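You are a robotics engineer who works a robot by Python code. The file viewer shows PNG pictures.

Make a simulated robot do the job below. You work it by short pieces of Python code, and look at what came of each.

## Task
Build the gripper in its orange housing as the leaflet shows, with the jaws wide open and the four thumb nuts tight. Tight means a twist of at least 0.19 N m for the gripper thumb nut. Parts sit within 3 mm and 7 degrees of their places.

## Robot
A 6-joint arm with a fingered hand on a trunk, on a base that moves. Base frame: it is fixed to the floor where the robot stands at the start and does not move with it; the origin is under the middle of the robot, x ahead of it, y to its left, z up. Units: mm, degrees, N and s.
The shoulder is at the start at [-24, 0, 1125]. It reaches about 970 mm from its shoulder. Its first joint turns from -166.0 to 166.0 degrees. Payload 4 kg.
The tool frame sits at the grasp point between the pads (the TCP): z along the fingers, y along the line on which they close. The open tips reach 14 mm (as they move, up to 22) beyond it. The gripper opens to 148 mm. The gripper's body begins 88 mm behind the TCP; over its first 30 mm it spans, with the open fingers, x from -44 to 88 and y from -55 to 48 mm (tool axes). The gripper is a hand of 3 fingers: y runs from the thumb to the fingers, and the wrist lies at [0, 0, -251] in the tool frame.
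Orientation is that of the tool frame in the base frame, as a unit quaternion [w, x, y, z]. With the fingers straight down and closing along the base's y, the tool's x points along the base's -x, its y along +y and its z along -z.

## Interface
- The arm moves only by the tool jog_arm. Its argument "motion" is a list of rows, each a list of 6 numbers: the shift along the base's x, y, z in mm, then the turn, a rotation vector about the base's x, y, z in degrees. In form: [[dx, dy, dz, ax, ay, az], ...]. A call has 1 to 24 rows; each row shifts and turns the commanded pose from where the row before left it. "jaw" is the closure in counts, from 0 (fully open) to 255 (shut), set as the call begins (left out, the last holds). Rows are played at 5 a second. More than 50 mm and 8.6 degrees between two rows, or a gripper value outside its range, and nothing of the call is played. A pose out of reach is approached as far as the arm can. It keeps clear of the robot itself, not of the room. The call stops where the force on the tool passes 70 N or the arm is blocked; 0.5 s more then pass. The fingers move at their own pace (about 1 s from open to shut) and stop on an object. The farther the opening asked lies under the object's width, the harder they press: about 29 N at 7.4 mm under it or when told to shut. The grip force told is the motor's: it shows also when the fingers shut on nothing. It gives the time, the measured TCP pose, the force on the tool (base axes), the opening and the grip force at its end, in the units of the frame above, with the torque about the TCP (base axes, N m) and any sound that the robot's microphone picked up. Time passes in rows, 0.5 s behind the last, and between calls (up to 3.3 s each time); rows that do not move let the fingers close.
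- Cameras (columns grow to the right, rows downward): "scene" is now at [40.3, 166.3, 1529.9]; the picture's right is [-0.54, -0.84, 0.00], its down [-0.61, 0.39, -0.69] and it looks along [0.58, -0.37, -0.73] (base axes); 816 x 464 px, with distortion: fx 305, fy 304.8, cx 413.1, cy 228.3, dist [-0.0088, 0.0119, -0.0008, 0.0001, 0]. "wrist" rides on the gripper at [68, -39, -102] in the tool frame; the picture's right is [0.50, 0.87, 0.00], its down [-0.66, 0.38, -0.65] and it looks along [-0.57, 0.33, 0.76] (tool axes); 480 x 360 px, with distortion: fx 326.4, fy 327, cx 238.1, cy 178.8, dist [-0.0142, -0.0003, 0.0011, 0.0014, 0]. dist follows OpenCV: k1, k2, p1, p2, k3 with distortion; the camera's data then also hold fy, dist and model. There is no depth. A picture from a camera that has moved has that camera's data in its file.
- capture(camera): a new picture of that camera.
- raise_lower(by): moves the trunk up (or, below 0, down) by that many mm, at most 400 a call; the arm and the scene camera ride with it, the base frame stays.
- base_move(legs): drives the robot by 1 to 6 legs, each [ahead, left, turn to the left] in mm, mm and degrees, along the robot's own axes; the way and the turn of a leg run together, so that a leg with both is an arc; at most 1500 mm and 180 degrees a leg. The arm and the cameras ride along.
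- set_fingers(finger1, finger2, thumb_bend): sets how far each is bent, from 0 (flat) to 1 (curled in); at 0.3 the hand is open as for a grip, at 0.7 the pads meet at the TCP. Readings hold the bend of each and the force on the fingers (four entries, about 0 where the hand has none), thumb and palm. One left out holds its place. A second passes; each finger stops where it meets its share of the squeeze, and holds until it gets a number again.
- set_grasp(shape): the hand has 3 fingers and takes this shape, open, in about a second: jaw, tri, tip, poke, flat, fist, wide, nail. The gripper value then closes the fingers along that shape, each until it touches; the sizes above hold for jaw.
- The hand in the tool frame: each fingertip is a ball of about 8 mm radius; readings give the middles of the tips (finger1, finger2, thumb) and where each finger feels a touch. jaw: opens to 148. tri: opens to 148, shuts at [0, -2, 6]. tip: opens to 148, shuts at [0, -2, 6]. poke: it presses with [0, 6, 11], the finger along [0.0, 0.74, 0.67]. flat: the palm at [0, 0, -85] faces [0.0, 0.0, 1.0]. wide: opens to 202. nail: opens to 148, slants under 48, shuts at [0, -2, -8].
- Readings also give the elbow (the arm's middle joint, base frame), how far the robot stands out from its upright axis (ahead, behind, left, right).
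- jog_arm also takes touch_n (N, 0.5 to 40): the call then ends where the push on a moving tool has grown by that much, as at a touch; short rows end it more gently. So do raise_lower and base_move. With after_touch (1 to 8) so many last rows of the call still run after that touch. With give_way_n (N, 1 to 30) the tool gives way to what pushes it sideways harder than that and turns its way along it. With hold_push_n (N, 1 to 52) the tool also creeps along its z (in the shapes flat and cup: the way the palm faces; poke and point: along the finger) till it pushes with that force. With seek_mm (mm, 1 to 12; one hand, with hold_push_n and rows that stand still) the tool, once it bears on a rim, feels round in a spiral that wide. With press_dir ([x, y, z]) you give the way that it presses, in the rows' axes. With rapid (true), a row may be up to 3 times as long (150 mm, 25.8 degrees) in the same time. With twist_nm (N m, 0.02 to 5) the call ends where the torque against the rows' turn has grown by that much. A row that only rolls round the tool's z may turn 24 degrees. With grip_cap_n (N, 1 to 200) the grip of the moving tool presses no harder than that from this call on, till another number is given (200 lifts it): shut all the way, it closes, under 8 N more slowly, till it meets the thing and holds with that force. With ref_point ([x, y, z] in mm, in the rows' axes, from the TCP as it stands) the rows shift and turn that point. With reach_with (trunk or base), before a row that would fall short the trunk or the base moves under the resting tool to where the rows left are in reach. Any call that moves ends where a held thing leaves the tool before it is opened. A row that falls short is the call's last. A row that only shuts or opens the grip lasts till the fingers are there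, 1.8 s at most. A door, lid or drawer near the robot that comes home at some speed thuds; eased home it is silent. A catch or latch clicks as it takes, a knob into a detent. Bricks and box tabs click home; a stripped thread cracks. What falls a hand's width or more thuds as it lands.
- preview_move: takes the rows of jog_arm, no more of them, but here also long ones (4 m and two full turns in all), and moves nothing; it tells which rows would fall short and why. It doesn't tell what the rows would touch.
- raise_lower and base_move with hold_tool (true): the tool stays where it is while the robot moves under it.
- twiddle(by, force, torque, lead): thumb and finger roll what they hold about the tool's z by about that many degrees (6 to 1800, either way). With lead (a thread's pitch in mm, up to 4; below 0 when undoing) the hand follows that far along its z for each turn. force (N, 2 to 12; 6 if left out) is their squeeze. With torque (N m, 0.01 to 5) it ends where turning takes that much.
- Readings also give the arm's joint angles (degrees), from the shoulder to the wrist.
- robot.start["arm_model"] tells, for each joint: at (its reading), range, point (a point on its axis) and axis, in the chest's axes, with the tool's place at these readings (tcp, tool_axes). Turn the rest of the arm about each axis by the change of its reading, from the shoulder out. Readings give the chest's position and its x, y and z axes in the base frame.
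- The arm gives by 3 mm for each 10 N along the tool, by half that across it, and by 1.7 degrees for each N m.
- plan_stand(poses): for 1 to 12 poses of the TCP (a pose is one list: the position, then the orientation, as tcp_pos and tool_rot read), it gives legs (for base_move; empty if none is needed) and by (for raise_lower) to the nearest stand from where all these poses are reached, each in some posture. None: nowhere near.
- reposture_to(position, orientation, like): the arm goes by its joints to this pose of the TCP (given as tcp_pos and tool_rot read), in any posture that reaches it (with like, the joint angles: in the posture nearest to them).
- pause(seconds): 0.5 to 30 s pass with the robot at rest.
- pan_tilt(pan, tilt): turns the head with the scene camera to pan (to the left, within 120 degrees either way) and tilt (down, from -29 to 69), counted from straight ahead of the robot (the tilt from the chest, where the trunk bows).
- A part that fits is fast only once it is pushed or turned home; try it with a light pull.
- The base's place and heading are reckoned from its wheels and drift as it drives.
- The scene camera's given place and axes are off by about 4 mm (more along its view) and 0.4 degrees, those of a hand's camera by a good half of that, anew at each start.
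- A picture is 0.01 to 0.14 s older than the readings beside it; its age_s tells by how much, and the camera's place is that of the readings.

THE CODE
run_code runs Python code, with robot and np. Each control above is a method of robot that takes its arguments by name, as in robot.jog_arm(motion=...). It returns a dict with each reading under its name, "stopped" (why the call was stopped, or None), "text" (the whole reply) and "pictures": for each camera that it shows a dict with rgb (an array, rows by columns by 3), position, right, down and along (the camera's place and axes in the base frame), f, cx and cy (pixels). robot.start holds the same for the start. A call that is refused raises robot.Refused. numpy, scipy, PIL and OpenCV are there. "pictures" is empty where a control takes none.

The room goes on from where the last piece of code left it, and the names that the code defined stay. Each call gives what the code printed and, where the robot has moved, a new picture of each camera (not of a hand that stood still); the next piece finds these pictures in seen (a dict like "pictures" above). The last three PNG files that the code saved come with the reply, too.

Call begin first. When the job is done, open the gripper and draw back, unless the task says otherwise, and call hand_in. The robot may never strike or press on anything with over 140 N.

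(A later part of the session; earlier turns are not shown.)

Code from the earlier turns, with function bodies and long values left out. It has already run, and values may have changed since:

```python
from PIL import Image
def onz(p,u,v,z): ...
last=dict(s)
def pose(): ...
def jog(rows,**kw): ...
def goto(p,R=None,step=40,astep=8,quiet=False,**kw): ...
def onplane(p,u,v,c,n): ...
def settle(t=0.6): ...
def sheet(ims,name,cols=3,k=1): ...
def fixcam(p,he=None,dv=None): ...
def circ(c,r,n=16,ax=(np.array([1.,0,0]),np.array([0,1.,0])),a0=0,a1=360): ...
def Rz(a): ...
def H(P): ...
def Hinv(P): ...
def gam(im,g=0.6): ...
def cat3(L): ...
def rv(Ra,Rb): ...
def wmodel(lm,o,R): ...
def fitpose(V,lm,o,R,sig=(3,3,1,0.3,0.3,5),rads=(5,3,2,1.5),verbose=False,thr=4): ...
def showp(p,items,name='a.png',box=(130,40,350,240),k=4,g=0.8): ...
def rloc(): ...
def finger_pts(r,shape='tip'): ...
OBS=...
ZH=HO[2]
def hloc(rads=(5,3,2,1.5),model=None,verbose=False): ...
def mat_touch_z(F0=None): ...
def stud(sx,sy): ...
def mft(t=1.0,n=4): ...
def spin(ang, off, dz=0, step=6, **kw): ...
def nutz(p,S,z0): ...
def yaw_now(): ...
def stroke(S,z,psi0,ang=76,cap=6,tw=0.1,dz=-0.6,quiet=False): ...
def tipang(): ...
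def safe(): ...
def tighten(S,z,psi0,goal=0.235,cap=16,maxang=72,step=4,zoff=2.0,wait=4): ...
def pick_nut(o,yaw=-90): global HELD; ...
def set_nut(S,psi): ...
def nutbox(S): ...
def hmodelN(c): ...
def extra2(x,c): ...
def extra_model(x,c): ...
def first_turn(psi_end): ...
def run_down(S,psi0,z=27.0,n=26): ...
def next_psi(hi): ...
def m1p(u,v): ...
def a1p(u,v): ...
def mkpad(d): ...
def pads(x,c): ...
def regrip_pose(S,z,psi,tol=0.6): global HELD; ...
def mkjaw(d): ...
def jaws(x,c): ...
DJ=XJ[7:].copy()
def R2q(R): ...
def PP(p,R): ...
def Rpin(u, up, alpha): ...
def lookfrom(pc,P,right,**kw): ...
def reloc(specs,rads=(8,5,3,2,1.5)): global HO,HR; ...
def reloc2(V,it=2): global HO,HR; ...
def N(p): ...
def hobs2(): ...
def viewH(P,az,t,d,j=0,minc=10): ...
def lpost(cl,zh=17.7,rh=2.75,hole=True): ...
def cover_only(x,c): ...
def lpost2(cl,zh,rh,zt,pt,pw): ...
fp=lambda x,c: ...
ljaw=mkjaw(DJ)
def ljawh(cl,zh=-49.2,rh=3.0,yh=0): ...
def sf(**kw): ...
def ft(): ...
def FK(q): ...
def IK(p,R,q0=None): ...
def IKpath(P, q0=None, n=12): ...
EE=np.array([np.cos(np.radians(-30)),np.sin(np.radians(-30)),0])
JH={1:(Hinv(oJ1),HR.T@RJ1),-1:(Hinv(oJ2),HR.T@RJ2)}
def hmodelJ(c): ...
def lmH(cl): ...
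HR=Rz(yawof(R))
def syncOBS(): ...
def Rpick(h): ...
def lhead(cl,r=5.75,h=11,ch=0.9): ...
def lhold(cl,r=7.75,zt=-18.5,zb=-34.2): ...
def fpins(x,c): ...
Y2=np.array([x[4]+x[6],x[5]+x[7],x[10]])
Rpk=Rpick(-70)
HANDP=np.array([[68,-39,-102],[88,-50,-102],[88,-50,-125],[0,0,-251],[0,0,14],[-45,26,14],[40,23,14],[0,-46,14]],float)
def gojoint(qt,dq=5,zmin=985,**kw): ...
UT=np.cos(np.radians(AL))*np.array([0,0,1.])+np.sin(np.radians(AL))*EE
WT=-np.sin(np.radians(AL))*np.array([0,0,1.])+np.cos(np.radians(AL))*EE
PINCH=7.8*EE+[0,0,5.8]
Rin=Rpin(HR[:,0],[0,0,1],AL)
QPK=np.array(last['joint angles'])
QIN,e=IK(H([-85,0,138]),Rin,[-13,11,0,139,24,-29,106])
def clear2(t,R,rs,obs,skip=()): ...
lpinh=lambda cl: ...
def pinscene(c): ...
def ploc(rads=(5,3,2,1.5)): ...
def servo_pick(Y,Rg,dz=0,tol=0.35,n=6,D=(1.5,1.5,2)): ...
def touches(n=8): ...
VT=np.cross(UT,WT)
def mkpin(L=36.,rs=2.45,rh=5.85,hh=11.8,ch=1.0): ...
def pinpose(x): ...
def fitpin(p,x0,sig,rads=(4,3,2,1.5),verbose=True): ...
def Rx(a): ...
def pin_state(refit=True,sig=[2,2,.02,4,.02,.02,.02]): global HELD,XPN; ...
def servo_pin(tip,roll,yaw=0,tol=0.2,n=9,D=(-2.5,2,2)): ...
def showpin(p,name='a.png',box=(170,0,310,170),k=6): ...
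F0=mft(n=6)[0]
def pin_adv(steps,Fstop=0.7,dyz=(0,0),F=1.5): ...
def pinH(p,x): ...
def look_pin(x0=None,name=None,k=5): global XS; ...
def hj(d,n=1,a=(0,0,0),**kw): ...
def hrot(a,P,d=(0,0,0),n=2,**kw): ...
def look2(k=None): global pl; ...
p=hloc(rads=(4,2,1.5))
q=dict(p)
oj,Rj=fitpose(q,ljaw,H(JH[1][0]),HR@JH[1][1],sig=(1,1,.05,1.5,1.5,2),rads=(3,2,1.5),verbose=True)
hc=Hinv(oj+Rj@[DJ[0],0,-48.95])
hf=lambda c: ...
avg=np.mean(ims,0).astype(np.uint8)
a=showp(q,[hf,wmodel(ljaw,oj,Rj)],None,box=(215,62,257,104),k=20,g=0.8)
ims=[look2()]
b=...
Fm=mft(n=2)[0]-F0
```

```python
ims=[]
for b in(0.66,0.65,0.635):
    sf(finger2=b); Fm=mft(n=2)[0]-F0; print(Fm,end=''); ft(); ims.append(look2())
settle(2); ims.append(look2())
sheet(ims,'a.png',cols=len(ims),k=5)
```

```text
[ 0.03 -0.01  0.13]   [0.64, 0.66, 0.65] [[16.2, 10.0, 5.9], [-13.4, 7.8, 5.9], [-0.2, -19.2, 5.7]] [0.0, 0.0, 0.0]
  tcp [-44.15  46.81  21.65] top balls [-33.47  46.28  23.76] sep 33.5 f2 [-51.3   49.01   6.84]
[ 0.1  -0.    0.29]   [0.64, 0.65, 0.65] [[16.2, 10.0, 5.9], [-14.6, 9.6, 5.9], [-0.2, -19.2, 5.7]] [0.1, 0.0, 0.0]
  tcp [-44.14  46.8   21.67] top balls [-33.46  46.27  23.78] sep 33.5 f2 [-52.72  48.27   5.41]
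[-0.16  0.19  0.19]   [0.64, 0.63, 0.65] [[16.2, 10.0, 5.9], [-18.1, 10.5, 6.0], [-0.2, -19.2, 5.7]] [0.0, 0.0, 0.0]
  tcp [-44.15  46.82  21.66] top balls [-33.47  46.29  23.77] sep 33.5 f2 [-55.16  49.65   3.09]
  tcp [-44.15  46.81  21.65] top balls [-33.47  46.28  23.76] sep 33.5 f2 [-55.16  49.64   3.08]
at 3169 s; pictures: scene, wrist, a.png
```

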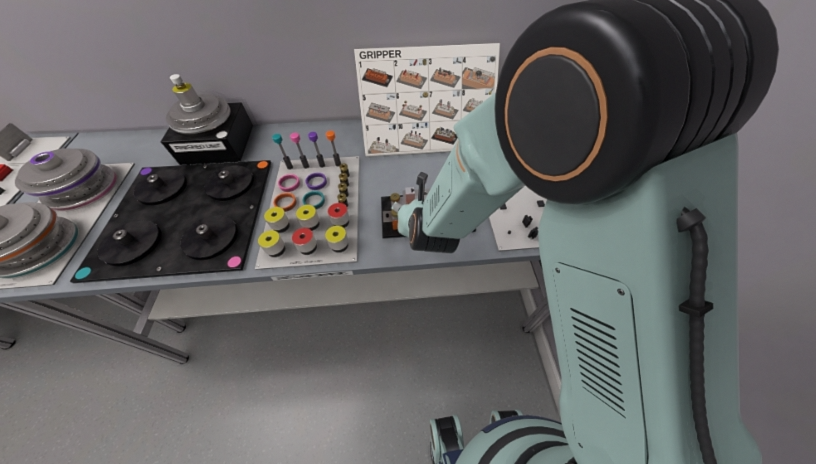

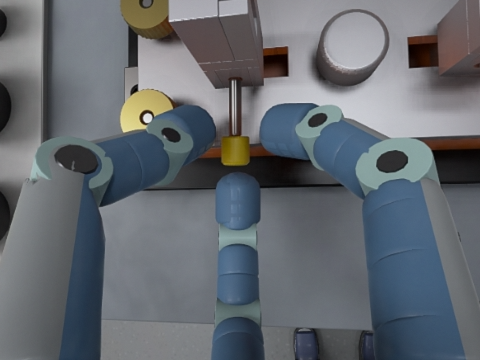

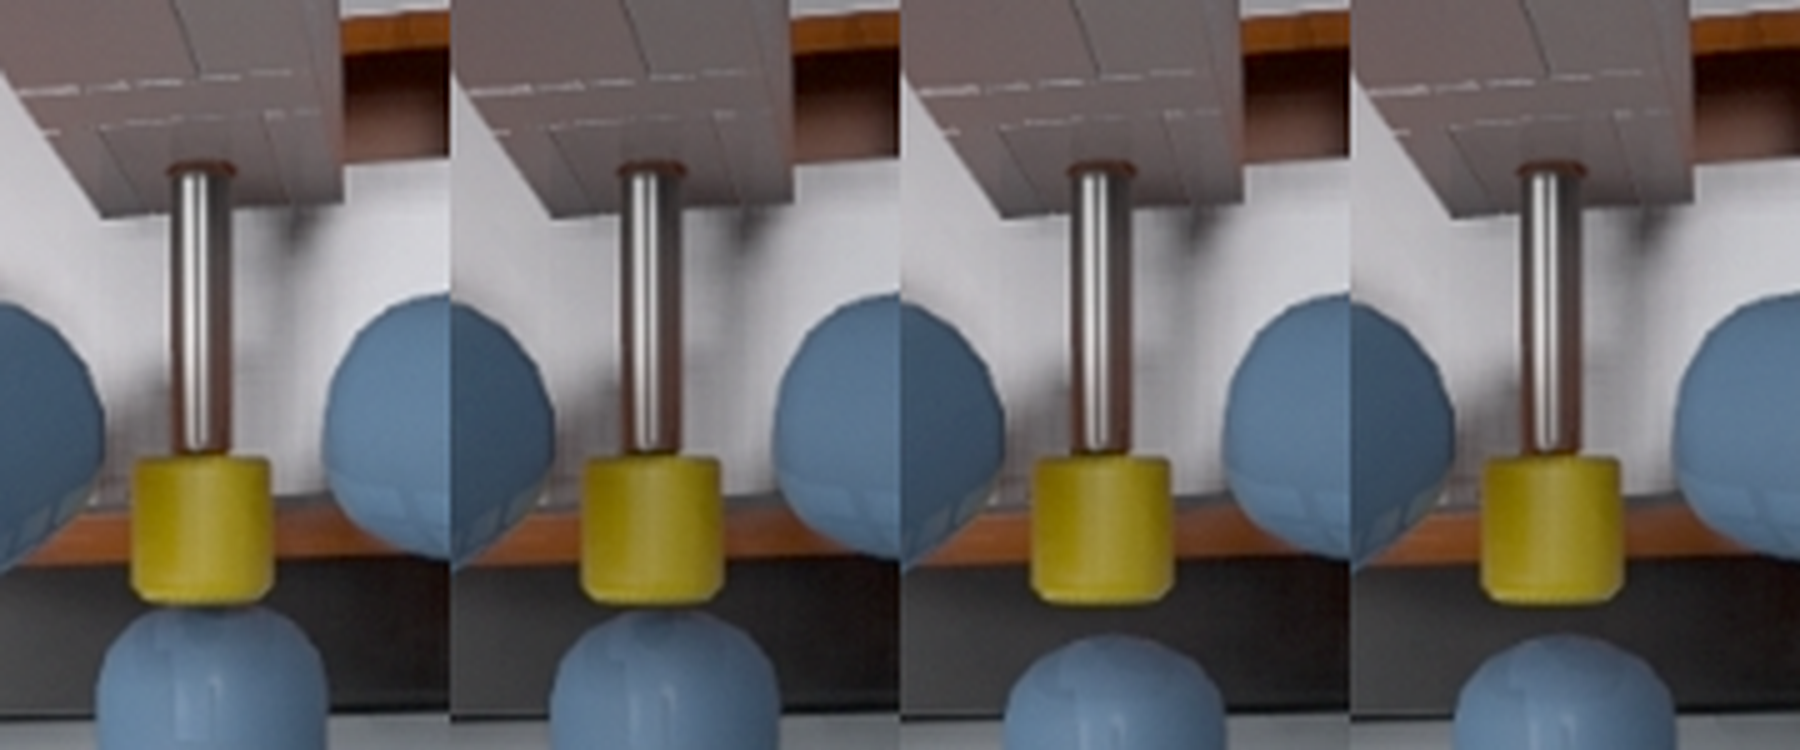

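```python
p=pl; E_=Hinv(onplane(p,235.4,165.6,H([0,0,18]),HR[:,2])) if False else Hinv(onz(p,235.4,165.6,ZH+18.0)); Ec=Hinv(onz(p,235.4,155,ZH+13.2)); print('rear rim',E_,'head mid',Ec)
Rn=p['R']; f2=lambda r: np.array([-r*.866,r*.5,6.])
for B in ([-54,Ec[1],13.5],[-50,Ec[1],14],[-45,47,16.5],[-38,47,18.5],[-29,47,19]):
    t=H(B)-Rn@f2(12); print(B,clear2(t,Rn,(30,12,30),hobs2()),Hinv(t))
hj([-3,0,5],n=3); settle(); ims=[look2()]
sf(finger1=0.58,thumb_bend=0.58); settle(1); sf(finger2=0.68); settle(1.5); ft(); ims.append(look2())
sheet(ims,'a.png',cols=len(ims),k=6)
```

```text
rear rim [-46.04  47.64  18.  ] head mid [-41.12  48.25  13.2 ]
[-54, np.float64(48.246256530111125), 13.5] (4.4, 'nut2', 48) [-49.45  46.37  25.98]
[-50, np.float64(48.246256530111125), 14] (4.5, 'nut2', 48) [-45.45  46.37  26.48]
[-45, 47, 16.5] (4.1, 'body', 24) [-40.45  45.13  28.98]
[-38, 47, 18.5] (2.6, 'body', 24) [-33.45  45.13  30.98]
[-29, 47, 19] (3.0, 'jaw1', 48) [-24.45  45.13  31.48]
  tcp [-46.5   47.04  26.19] top balls [-35.82  46.5   28.3 ] sep 33.5 f2 [-57.51  49.87   7.63]
   [0.57, 0.68, 0.57] [[27.9, 15.9, 5.3], [-10.3, 5.7, 6.9], [0.3, -32.3, 6.1]] [0.0, 0.0, 0.0]
  tcp [-46.6   47.01  26.4 ] top balls [-30.86  45.75  33.42] sep 55.5 f2 [-50.36  49.16  13.46]
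at 3175 s; pictures: scene, wrist, a.png
```

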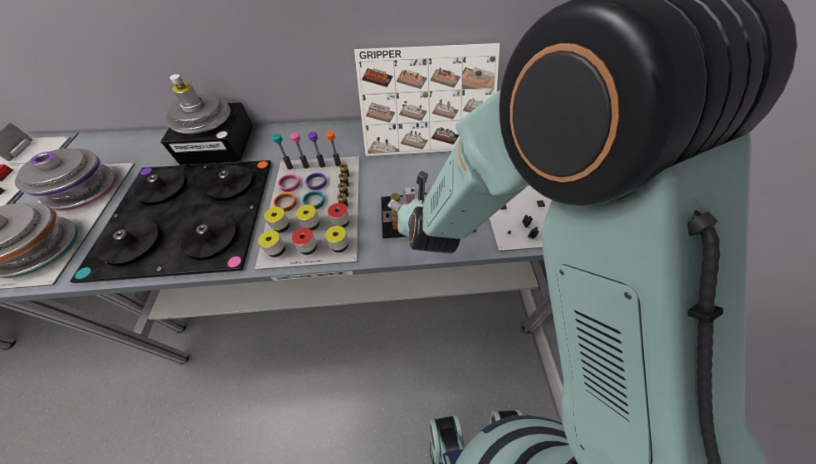

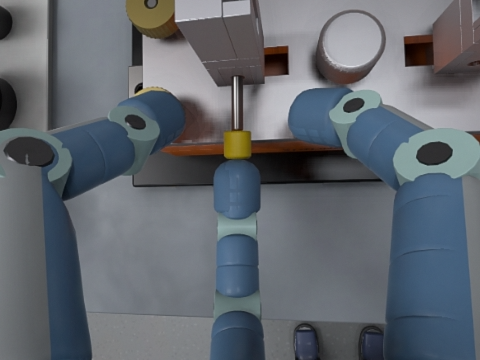

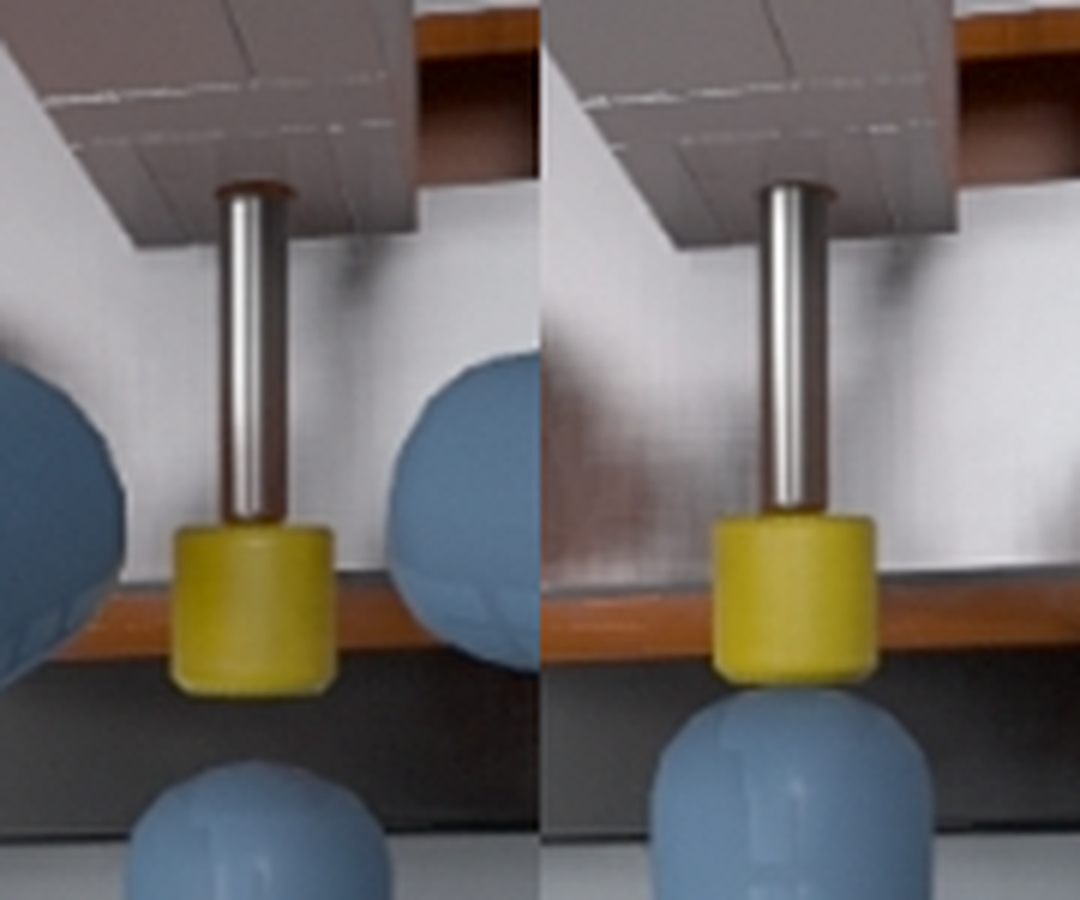

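```python
ims=[]
for i in range(8):
    hj([1.1,-0.2,0.45])
    Fm=mft(n=2)[0]-F0; print(Fm,[last['finger forces'][k] for k in(0,1,4)],end=''); ims.append(look2())
    if np.linalg.norm(Fm)>2.5: break
sheet(ims,'a.png',cols=4,k=4)
```

```text
[ 0.05  0.21 -0.  ] [0.1, 0.0, 0.1]  tcp [-45.71  46.83  27.28] top balls [-29.98  45.59  34.33] sep 55.5 f2 [-49.44  48.97  14.34]
[-0.14  0.05 -0.01] [0.0, 0.0, 0.0]  tcp [-44.77  45.77  27.18] top balls [-29.04  44.54  34.22] sep 55.5 f2 [-48.51  47.9   14.23]
[-0.24 -0.04  0.18] [0.1, 0.1, 0.1]  tcp [-43.77  45.65  28.19] top balls [-28.04  44.41  35.23] sep 55.5 f2 [-47.52  47.79  15.25]
[-0.15 -0.06  0.06] [0.0, 0.1, 0.0]  tcp [-42.87  45.58  28.25] top balls [-27.14  44.34  35.3 ] sep 55.5 f2 [-46.6   47.73  15.31]
[-0.74 -0.1   0.32] [0.1, 0.5, 0.0]  tcp [-42.05  45.56  28.35] top balls [-26.33  44.32  35.41] sep 55.5 f2 [-45.69  47.51  15.87]
[-0.23 -0.09 -0.11] [0.0, 0.1, 0.0]  tcp [-40.4   45.29  29.35] top balls [-24.67  44.03  36.39] sep 55.5 f2 [-44.49  47.49  17.06]
[-0.17  0.13  0.03] [0.0, 0.1, 0.0]  tcp [-39.44  45.12  29.39] top balls [-23.72  43.88  36.44] sep 55.5 f2 [-43.52  47.31  17.09]
[-0.14  0.31  0.15] [0.1, 0.2, 0.1]  tcp [-38.44  45.03  29.58] top balls [-22.71  43.78  36.61] sep 55.5 f2 [-42.53  47.24  17.29]
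at 3187 s; pictures: scene, wrist, a.png
```

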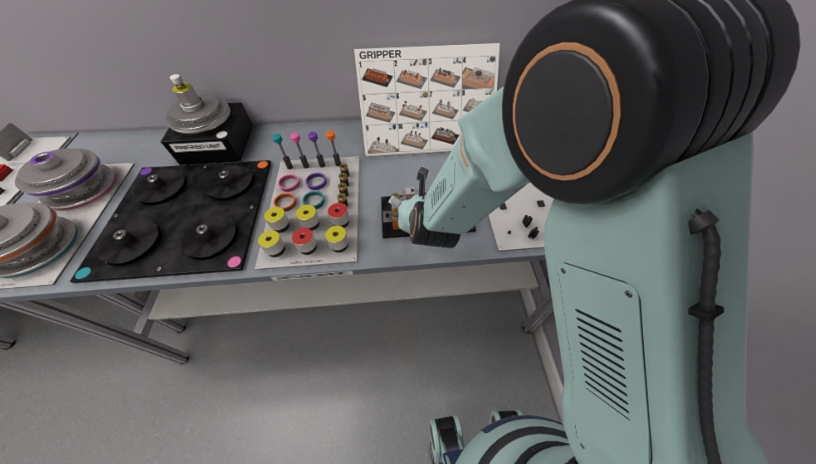

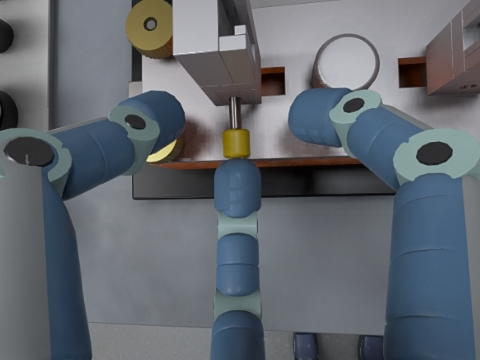

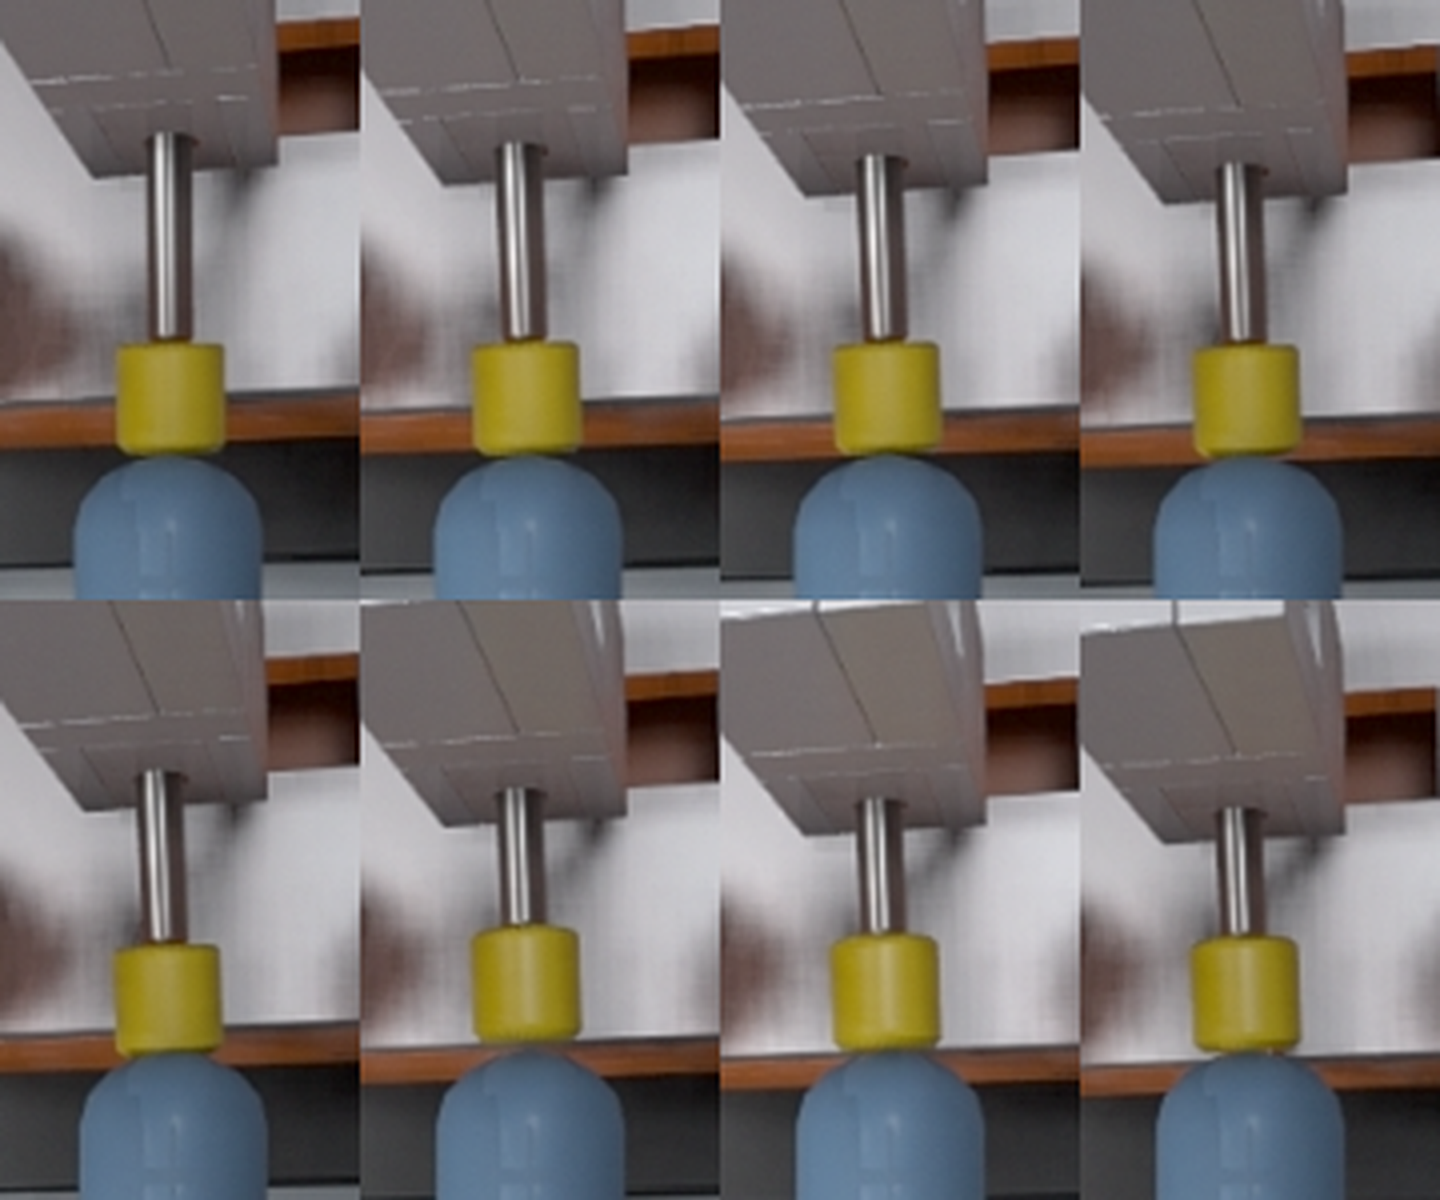

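```python
ims=[]
for i in range(12):
    hj([1.6 if i<7 else 1.0,0,0.6 if i<3 else 0],touch_n=2.5)
    Fm=mft(n=2)[0]-F0; print(Fm,[last['finger forces'][k] for k in(0,1,4)],end=''); ims.append(look2())
    if np.linalg.norm(Fm)>1.6: break
sheet(ims[-8:],'a.png',cols=4,k=4)
```

```text
[-0.02 -0.22 -0.14] [0.0, 0.1, 0.1]  tcp [-36.54  44.82  30.54] top balls [-20.81  43.57  37.58] sep 55.5 f2 [-40.63  47.04  18.25]
[-0.07  0.14  0.1 ] [0.0, 0.0, 0.0]  tcp [-35.54  44.81  31.06] top balls [-19.81  43.56  38.09] sep 55.5 f2 [-39.63  47.01  18.76]
[0.03 0.32 0.16] [0.1, 0.0, 0.0]  tcp [-33.56  44.64  32.18] top balls [-17.83  43.4   39.22] sep 55.5 f2 [-37.65  46.83  19.88]
[-0.3  -0.11 -0.05] [0.0, 0.0, 0.0]  tcp [-31.97  44.56  31.18] top balls [-16.23  43.31  38.21] sep 55.5 f2 [-36.06  46.77  18.89]
[-0.07 -0.01 -0.  ] [0.1, 0.0, 0.0]  tcp [-30.39  44.47  31.29] top balls [-14.66  43.23  38.33] sep 55.5 f2 [-34.47  46.68  18.99]
[-0.19  0.25 -0.24] [0.0, 0.0, 0.1]  tcp [-28.61  44.88  31.42] top balls [-12.87  43.63  38.46] sep 55.5 f2 [-32.7   47.08  19.13]
[0.21 0.09 0.47] [0.0, 0.0, 0.0]  tcp [-27.01  44.79  31.63] top balls [-11.27  43.55  38.66] sep 55.5 f2 [-31.11  47.    19.34]
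[-0.27  0.25 -0.2 ] [0.1, 0.0, 0.1]  tcp [-25.98  44.71  31.65] top balls [-10.23  43.47  38.67] sep 55.5 f2 [-30.08  46.92  19.37]
[ 0.16  0.01 -0.19] [0.1, 0.0, 0.0]  tcp [-24.98  44.62  31.62] top balls [-9.24 43.37 38.62] sep 55.5 f2 [-29.1   46.83  19.34]
[-0.82  0.01  0.26] [0.0, 1.2, 0.0]  tcp [-24.25  44.53  31.96] top balls [-8.48 43.27 38.9 ] sep 55.5 f2 [-28.41  46.75  19.69]
[-1.76 -0.43  0.26] [0.0, 2.5, 0.1]  tcp [-23.72  45.14  32.24] top balls [-7.94 43.89 39.16] sep 55.5 f2 [-27.74  46.18  19.97]
at 3205 s; pictures: scene, wrist, a.png
```

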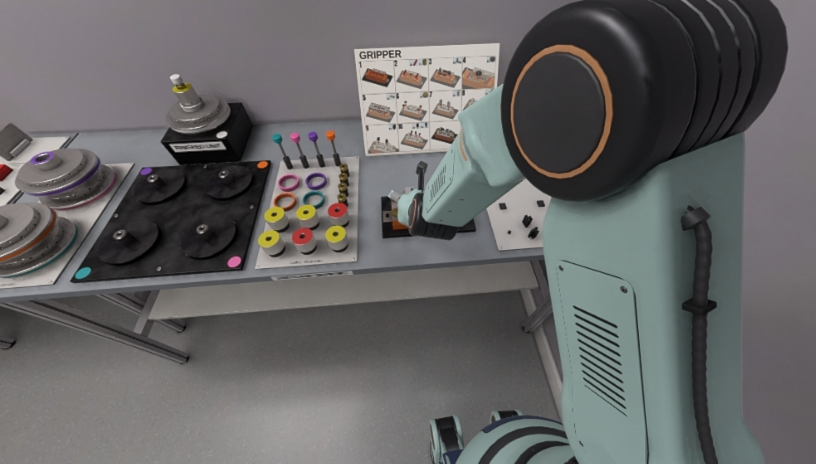

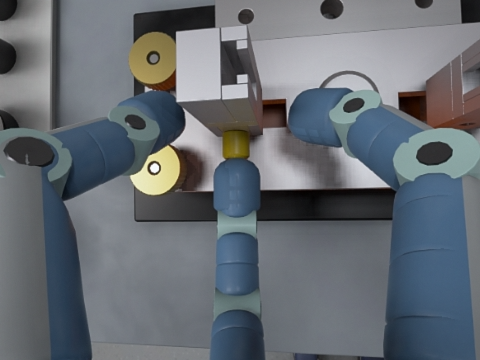

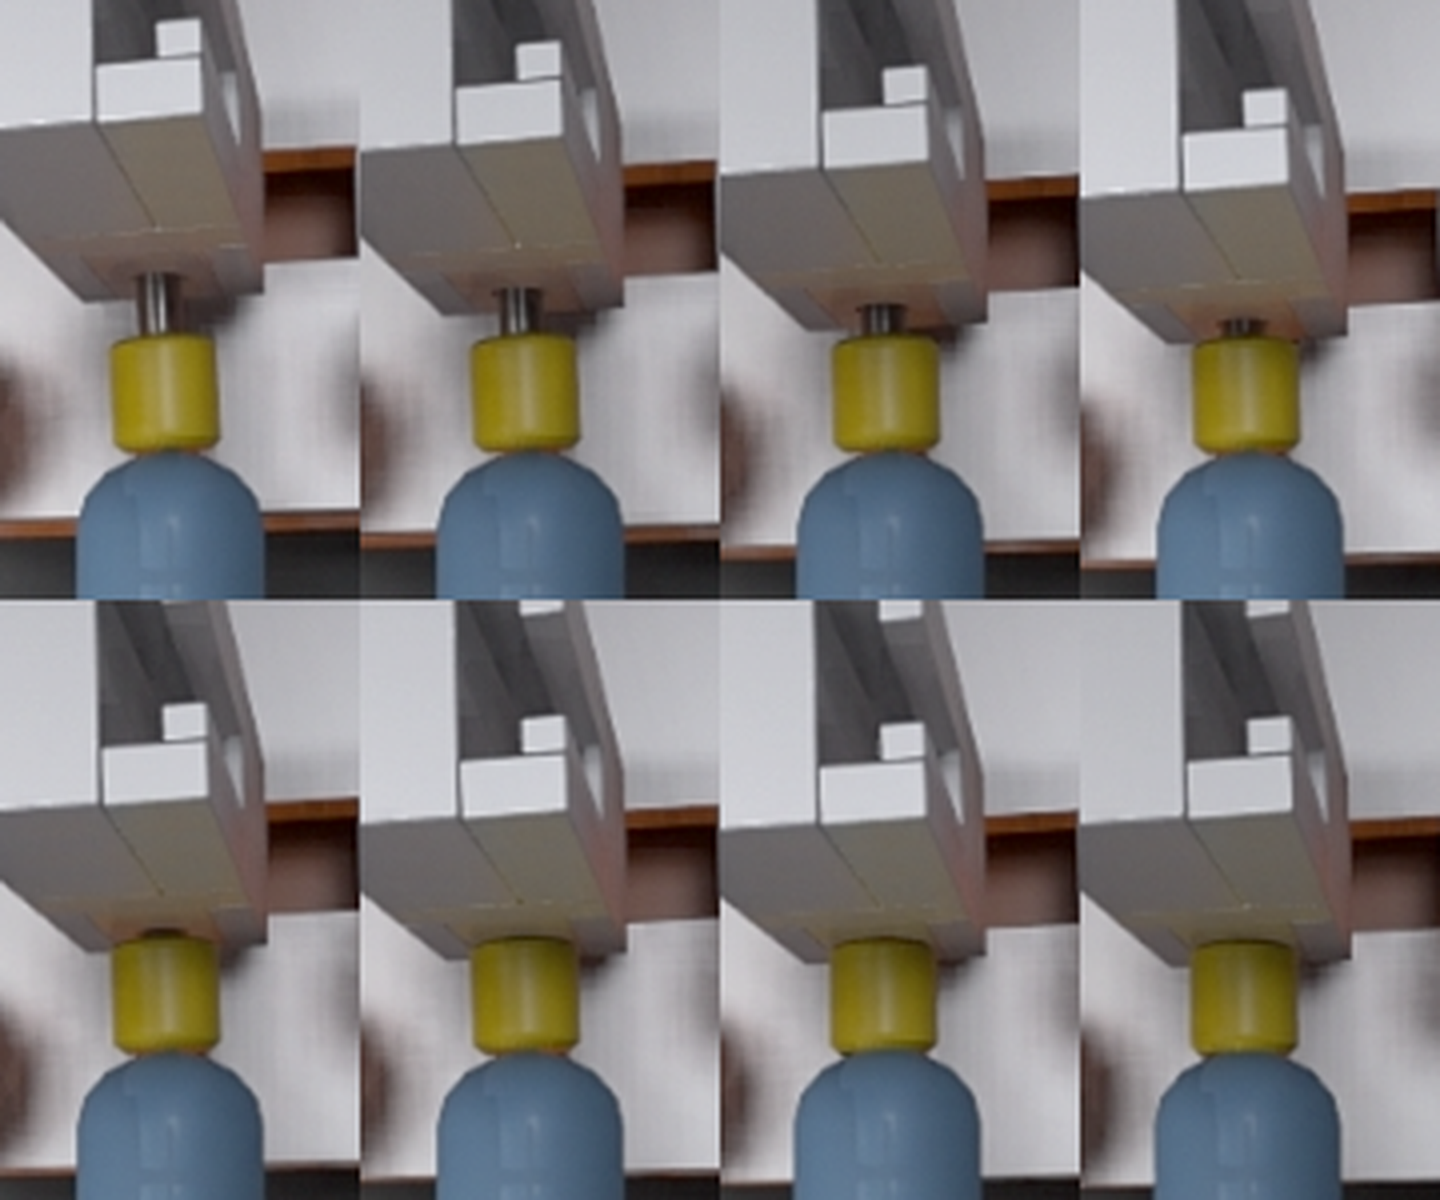

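```python
hj([-6,0,0],n=4); hj([-30,0,8],n=6,touch_n=3); hj([0,0,25],n=3); settle()
HELD=None; p=hloc(rads=(4,2,1.5)); im=gam(p['rgb'],0.8)
goto(FK(QIN)[0],Rin,step=20,quiet=True); jog([[0]*6]*3,jaw=150,grip_cap_n=12); gojoint(QPK,dq=6)
sf(finger1=0.6,thumb_bend=0.6); settle(1.5); sf(finger2=0.58); settle(1.5); ft()
OBS.pop('yel1',None); GP=5.5
tp=Y2-[0,0,GP]-Rpk@PINCH
print(clear2(tp,Rpk,(27,30,27),OBS,skip=('jaw1','jaw2','yel2')),(HANDP@Rpk.T+tp).round()[:,1].min(), (finger_pts(30)[:,:3]@Rpk.T+tp)[:,1].min())
goto(tp+[0,25,70],Rpk,step=25,quiet=True); goto(tp+[0,0,25],Rpk,step=10,touch_n=3); settle()
p=ploc(); d=Y2-[0,0,GP]-p['R']@PINCH-p['t']; print(d,last['joint angles'])
sheet([im,showp(p,[pinscene],None,box=(0,0,480,360),k=1)],'a.png',cols=2,k=2)
```

```text
path low z 995.0 min y -244.0 max x 542.0 rows 38
 q [3.0, 21.1, 0.0, 101.9, 125.4, -46.2, -134.7]
   [0.6, 0.57, 0.6] [[22.9, 14.1, 6.5], [-28.1, 16.2, 6.4], [0.1, -26.8, 6.0]] [0.1, 0.1, 0.0]
(23.3, 'blue1', 11) -452.0 -431.37573040402066
t 3230.2 p [ 564.  -408.3  921.1] z [0.22, -0.604, -0.766] y [0.946, -0.059, 0.318] F [0.6, -0.9, -0.1] T [0.01, 0.01, 0.01] op 31.1 gf 0.0 stop None
[ -0.     3.56 -25.01] [22.1, 49.9, 0.0, 71.5, 128.7, -34.1, -152.5]
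at 3231 s; pictures: scene, wrist, a.png
```

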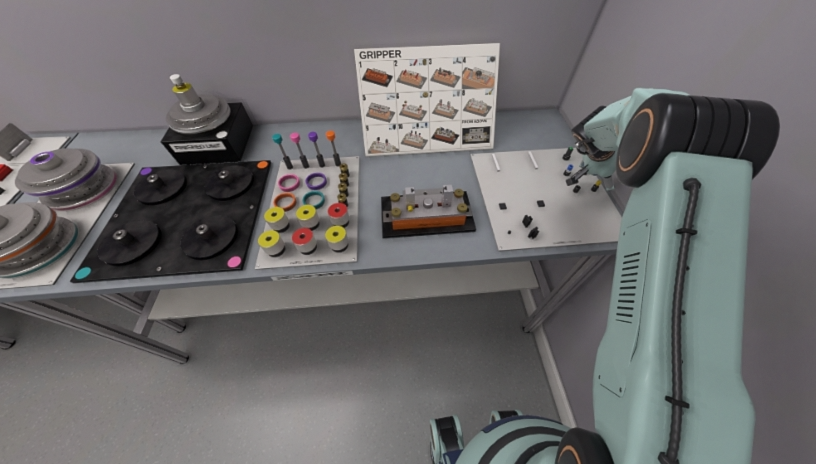

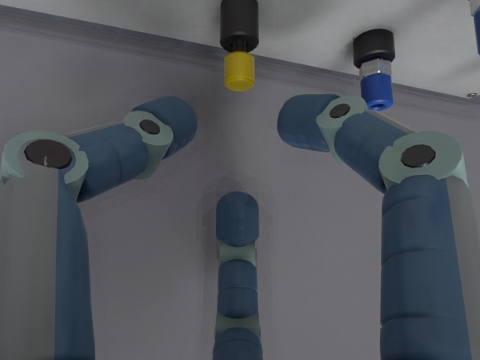

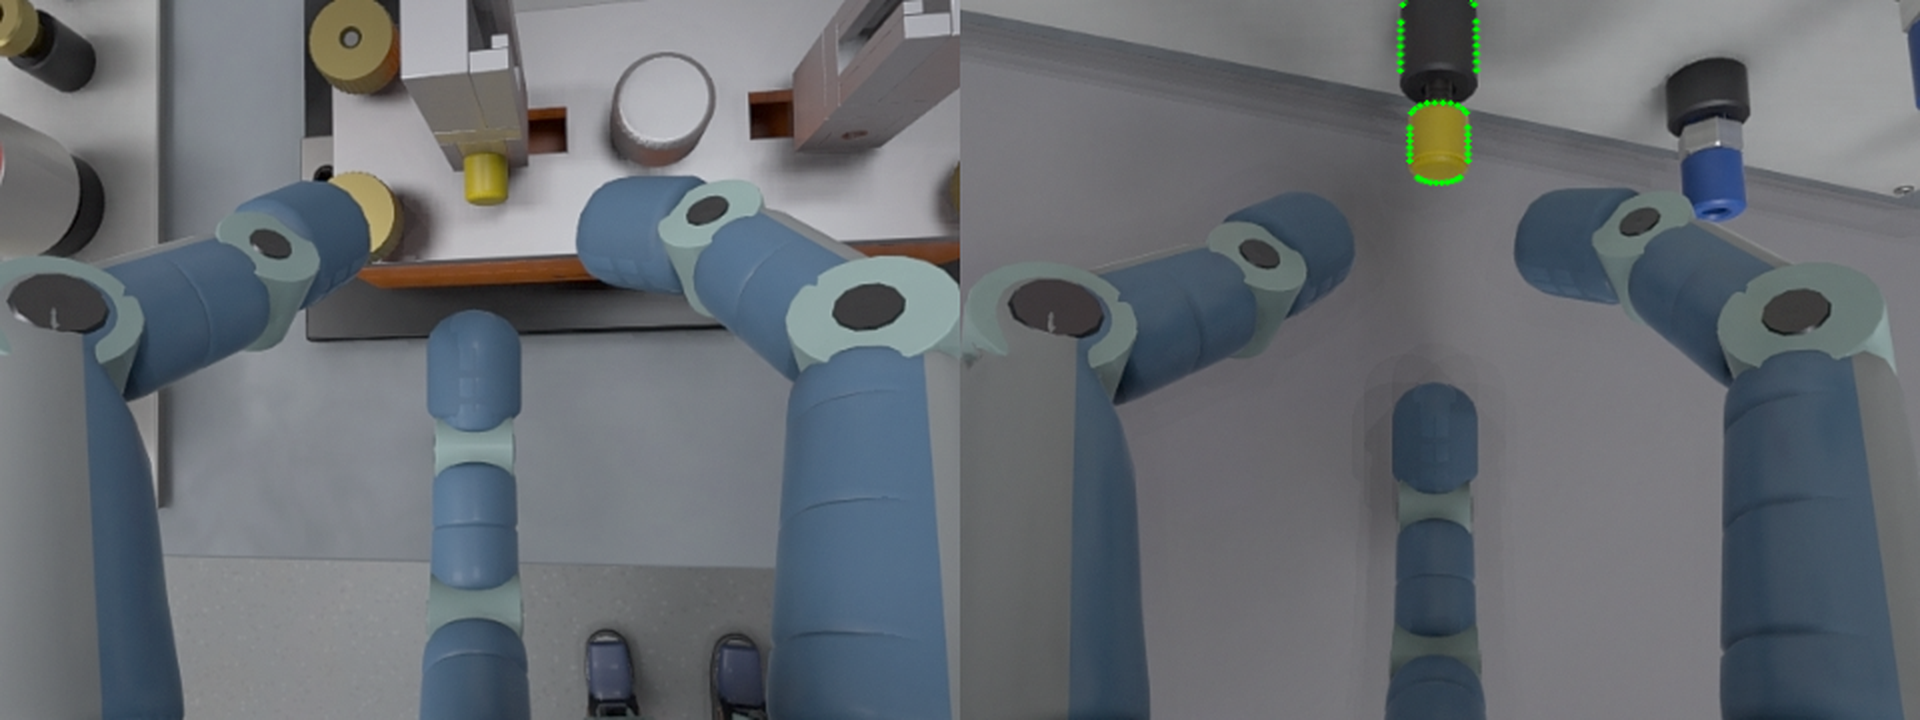

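```python
PINCH=7.0*EE+[0,0,6.4]+0.6*VT
d=Y2-[0,0,GP]-p['R']@PINCH-p['t']
goto(pose()[0]+d,Rpk,step=4,touch_n=2); settle()
p=servo_pick(Y2,Rpk)
p_pre=p; ot_pre=(Y2-p['t'])@p['R']; print(ot_pre); F0,T0=mft(); ims=[]
for b in (0.63,0.65,0.66,0.67,0.68):
    sf(finger1=b,thumb_bend=b); F,T_=mft(n=3); print(b,F-F0,end=''); ft(); q=rloc(); ims.append(gam(q['rgb'],0.7)[60:190,170:310])
    if min(last['finger forces'][0],last['finger forces'][4])>2.5: break
tt=touches(); m=tt.mean(0); print(tt,'u',(m-ot_pre)@UT,'w',(m-ot_pre)@WT,'v',(m-ot_pre)@VT)
sheet(ims,'a.png',cols=3,k=4)
```

```text
t 3232.8 p [ 562.  -404.1  897.7] z [0.22, -0.601, -0.769] y [0.944, -0.067, 0.323] F [-0.1, -0.2, 0.2] T [0.0, 0.04, 0.03] op 31.1 gf 0.1 stop None
 d [-0.68 -0.06  0.12] a [0. 0. 0.] dv [ 0.04 -0.18 -0.02 -0.11 -0.05 -0.12]
 d [ 0.17  0.07 -0.03] a [0. 0. 0.] dv [ 0.12  0.78 -0.4  -0.09 -0.05 -0.19]
[ 3.43 -1.04  2.2 ]
0.63 [-0.02  0.16  0.03]   [0.63, 0.57, 0.63] [[17.8, 11.1, 5.8], [-28.1, 16.2, 6.4], [0.8, -20.3, 5.6]] [0.0, 0.0, 0.0]
0.65 [0.03 0.02 0.11]   [0.65, 0.57, 0.65] [[15.4, 8.7, 6.5], [-28.1, 16.2, 6.4], [0.1, -16.6, 5.8]] [0.1, 0.0, 0.0]
0.66 [-0.05  0.25 -0.13]   [0.66, 0.57, 0.66] [[13.8, 8.4, 6.7], [-28.1, 16.2, 6.4], [-0.8, -15.1, 6.4]] [0.1, 0.0, 0.1]
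0.67 [0.08 0.28 0.21]   [0.67, 0.57, 0.66] [[10.9, 6.8, 5.6], [-28.1, 16.2, 6.4], [0.6, -13.9, 5.8]] [3.3, 0.0, 3.1]
[[ 7.98  1.88  7.02]
 [ 1.91 -8.03  6.01]] u 4.803128077318496 w -0.9890712661982519 v -1.0088036603418487
at 3251 s; pictures: scene, wrist, a.png
```

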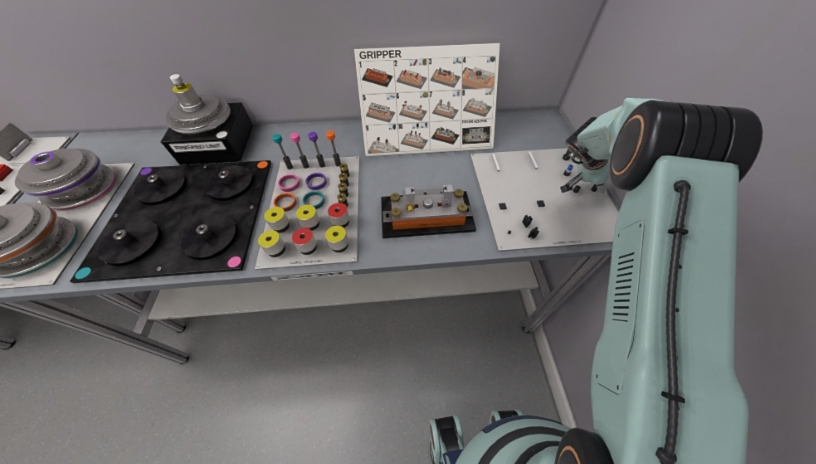

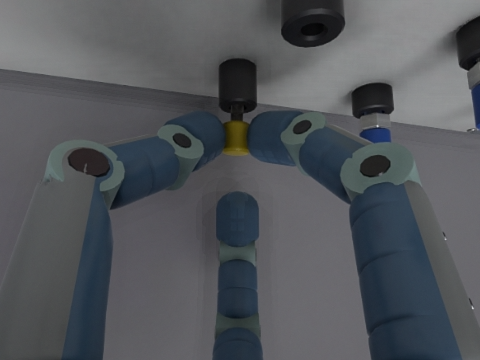

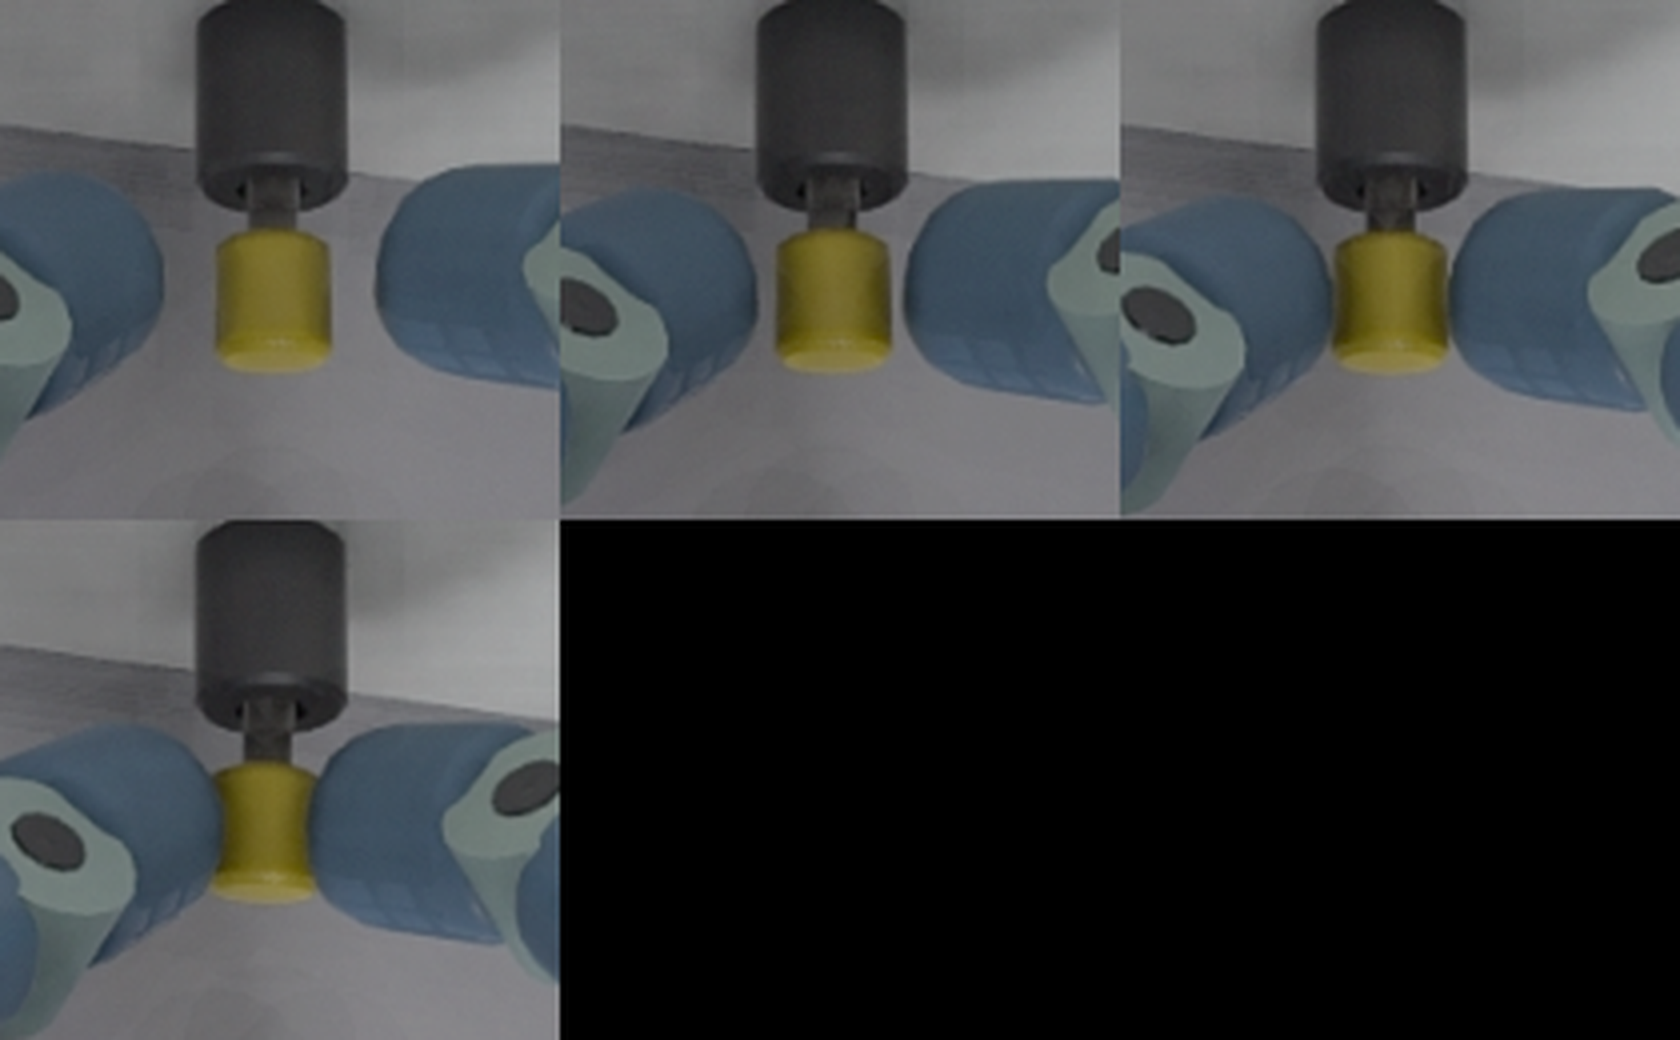

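```python
ims=[]
for b in (0.64,0.67,0.685,0.692,0.698,0.704,0.71):
    sf(finger2=b); F,T_=mft(n=3); print(b,F-F0,end=''); ft(); q=rloc(); ims.append(gam(q['rgb'],0.7)[70:200,170:310])
    if last['finger forces'][1]>0.3: break
print(last['touch'])
sheet(ims,'a.png',cols=4,k=3)
```

```text
0.64 [-0.45  0.47  0.08]   [0.66, 0.62, 0.68] [[12.7, 7.8, 6.2], [-19.8, 11.2, 5.9], [-1.0, -13.6, 7.2]] [2.0, 0.0, 2.3]
0.67 [-0.28  0.49  0.03]   [0.66, 0.66, 0.68] [[12.7, 7.8, 6.2], [-12.4, 7.3, 5.6], [-0.1, -13.7, 6.1]] [1.9, 0.1, 2.3]
0.685 [-0.08  0.96  0.61]   [0.67, 0.68, 0.68] [[12.3, 7.0, 5.9], [-11.3, 6.7, 6.4], [0.5, -14.2, 6.6]] [2.6, 0.0, 2.3]
0.692 [-0.06  1.53  0.59]   [0.67, 0.69, 0.67] [[11.0, 7.4, 6.3], [-9.1, 4.6, 4.7], [0.2, -13.7, 5.7]] [2.7, 0.0, 2.3]
0.698 [-0.22  1.47  0.39]   [0.67, 0.69, 0.68] [[10.4, 8.0, 7.0], [-9.1, 4.6, 4.7], [0.1, -14.4, 6.8]] [2.5, 0.1, 2.2]
0.704 [-0.13  0.29  0.28]   [0.67, 0.7, 0.65] [[11.8, 5.6, 6.1], [-7.7, 3.4, 5.8], [-0.5, -15.1, 5.5]] [3.7, 0.4, 2.5]
[[8.8, 1.0, 7.6], [0.6, -0.5, 7.0], [2.8, -9.1, 4.7]]
at 3267 s; pictures: scene, wrist, a.png
```

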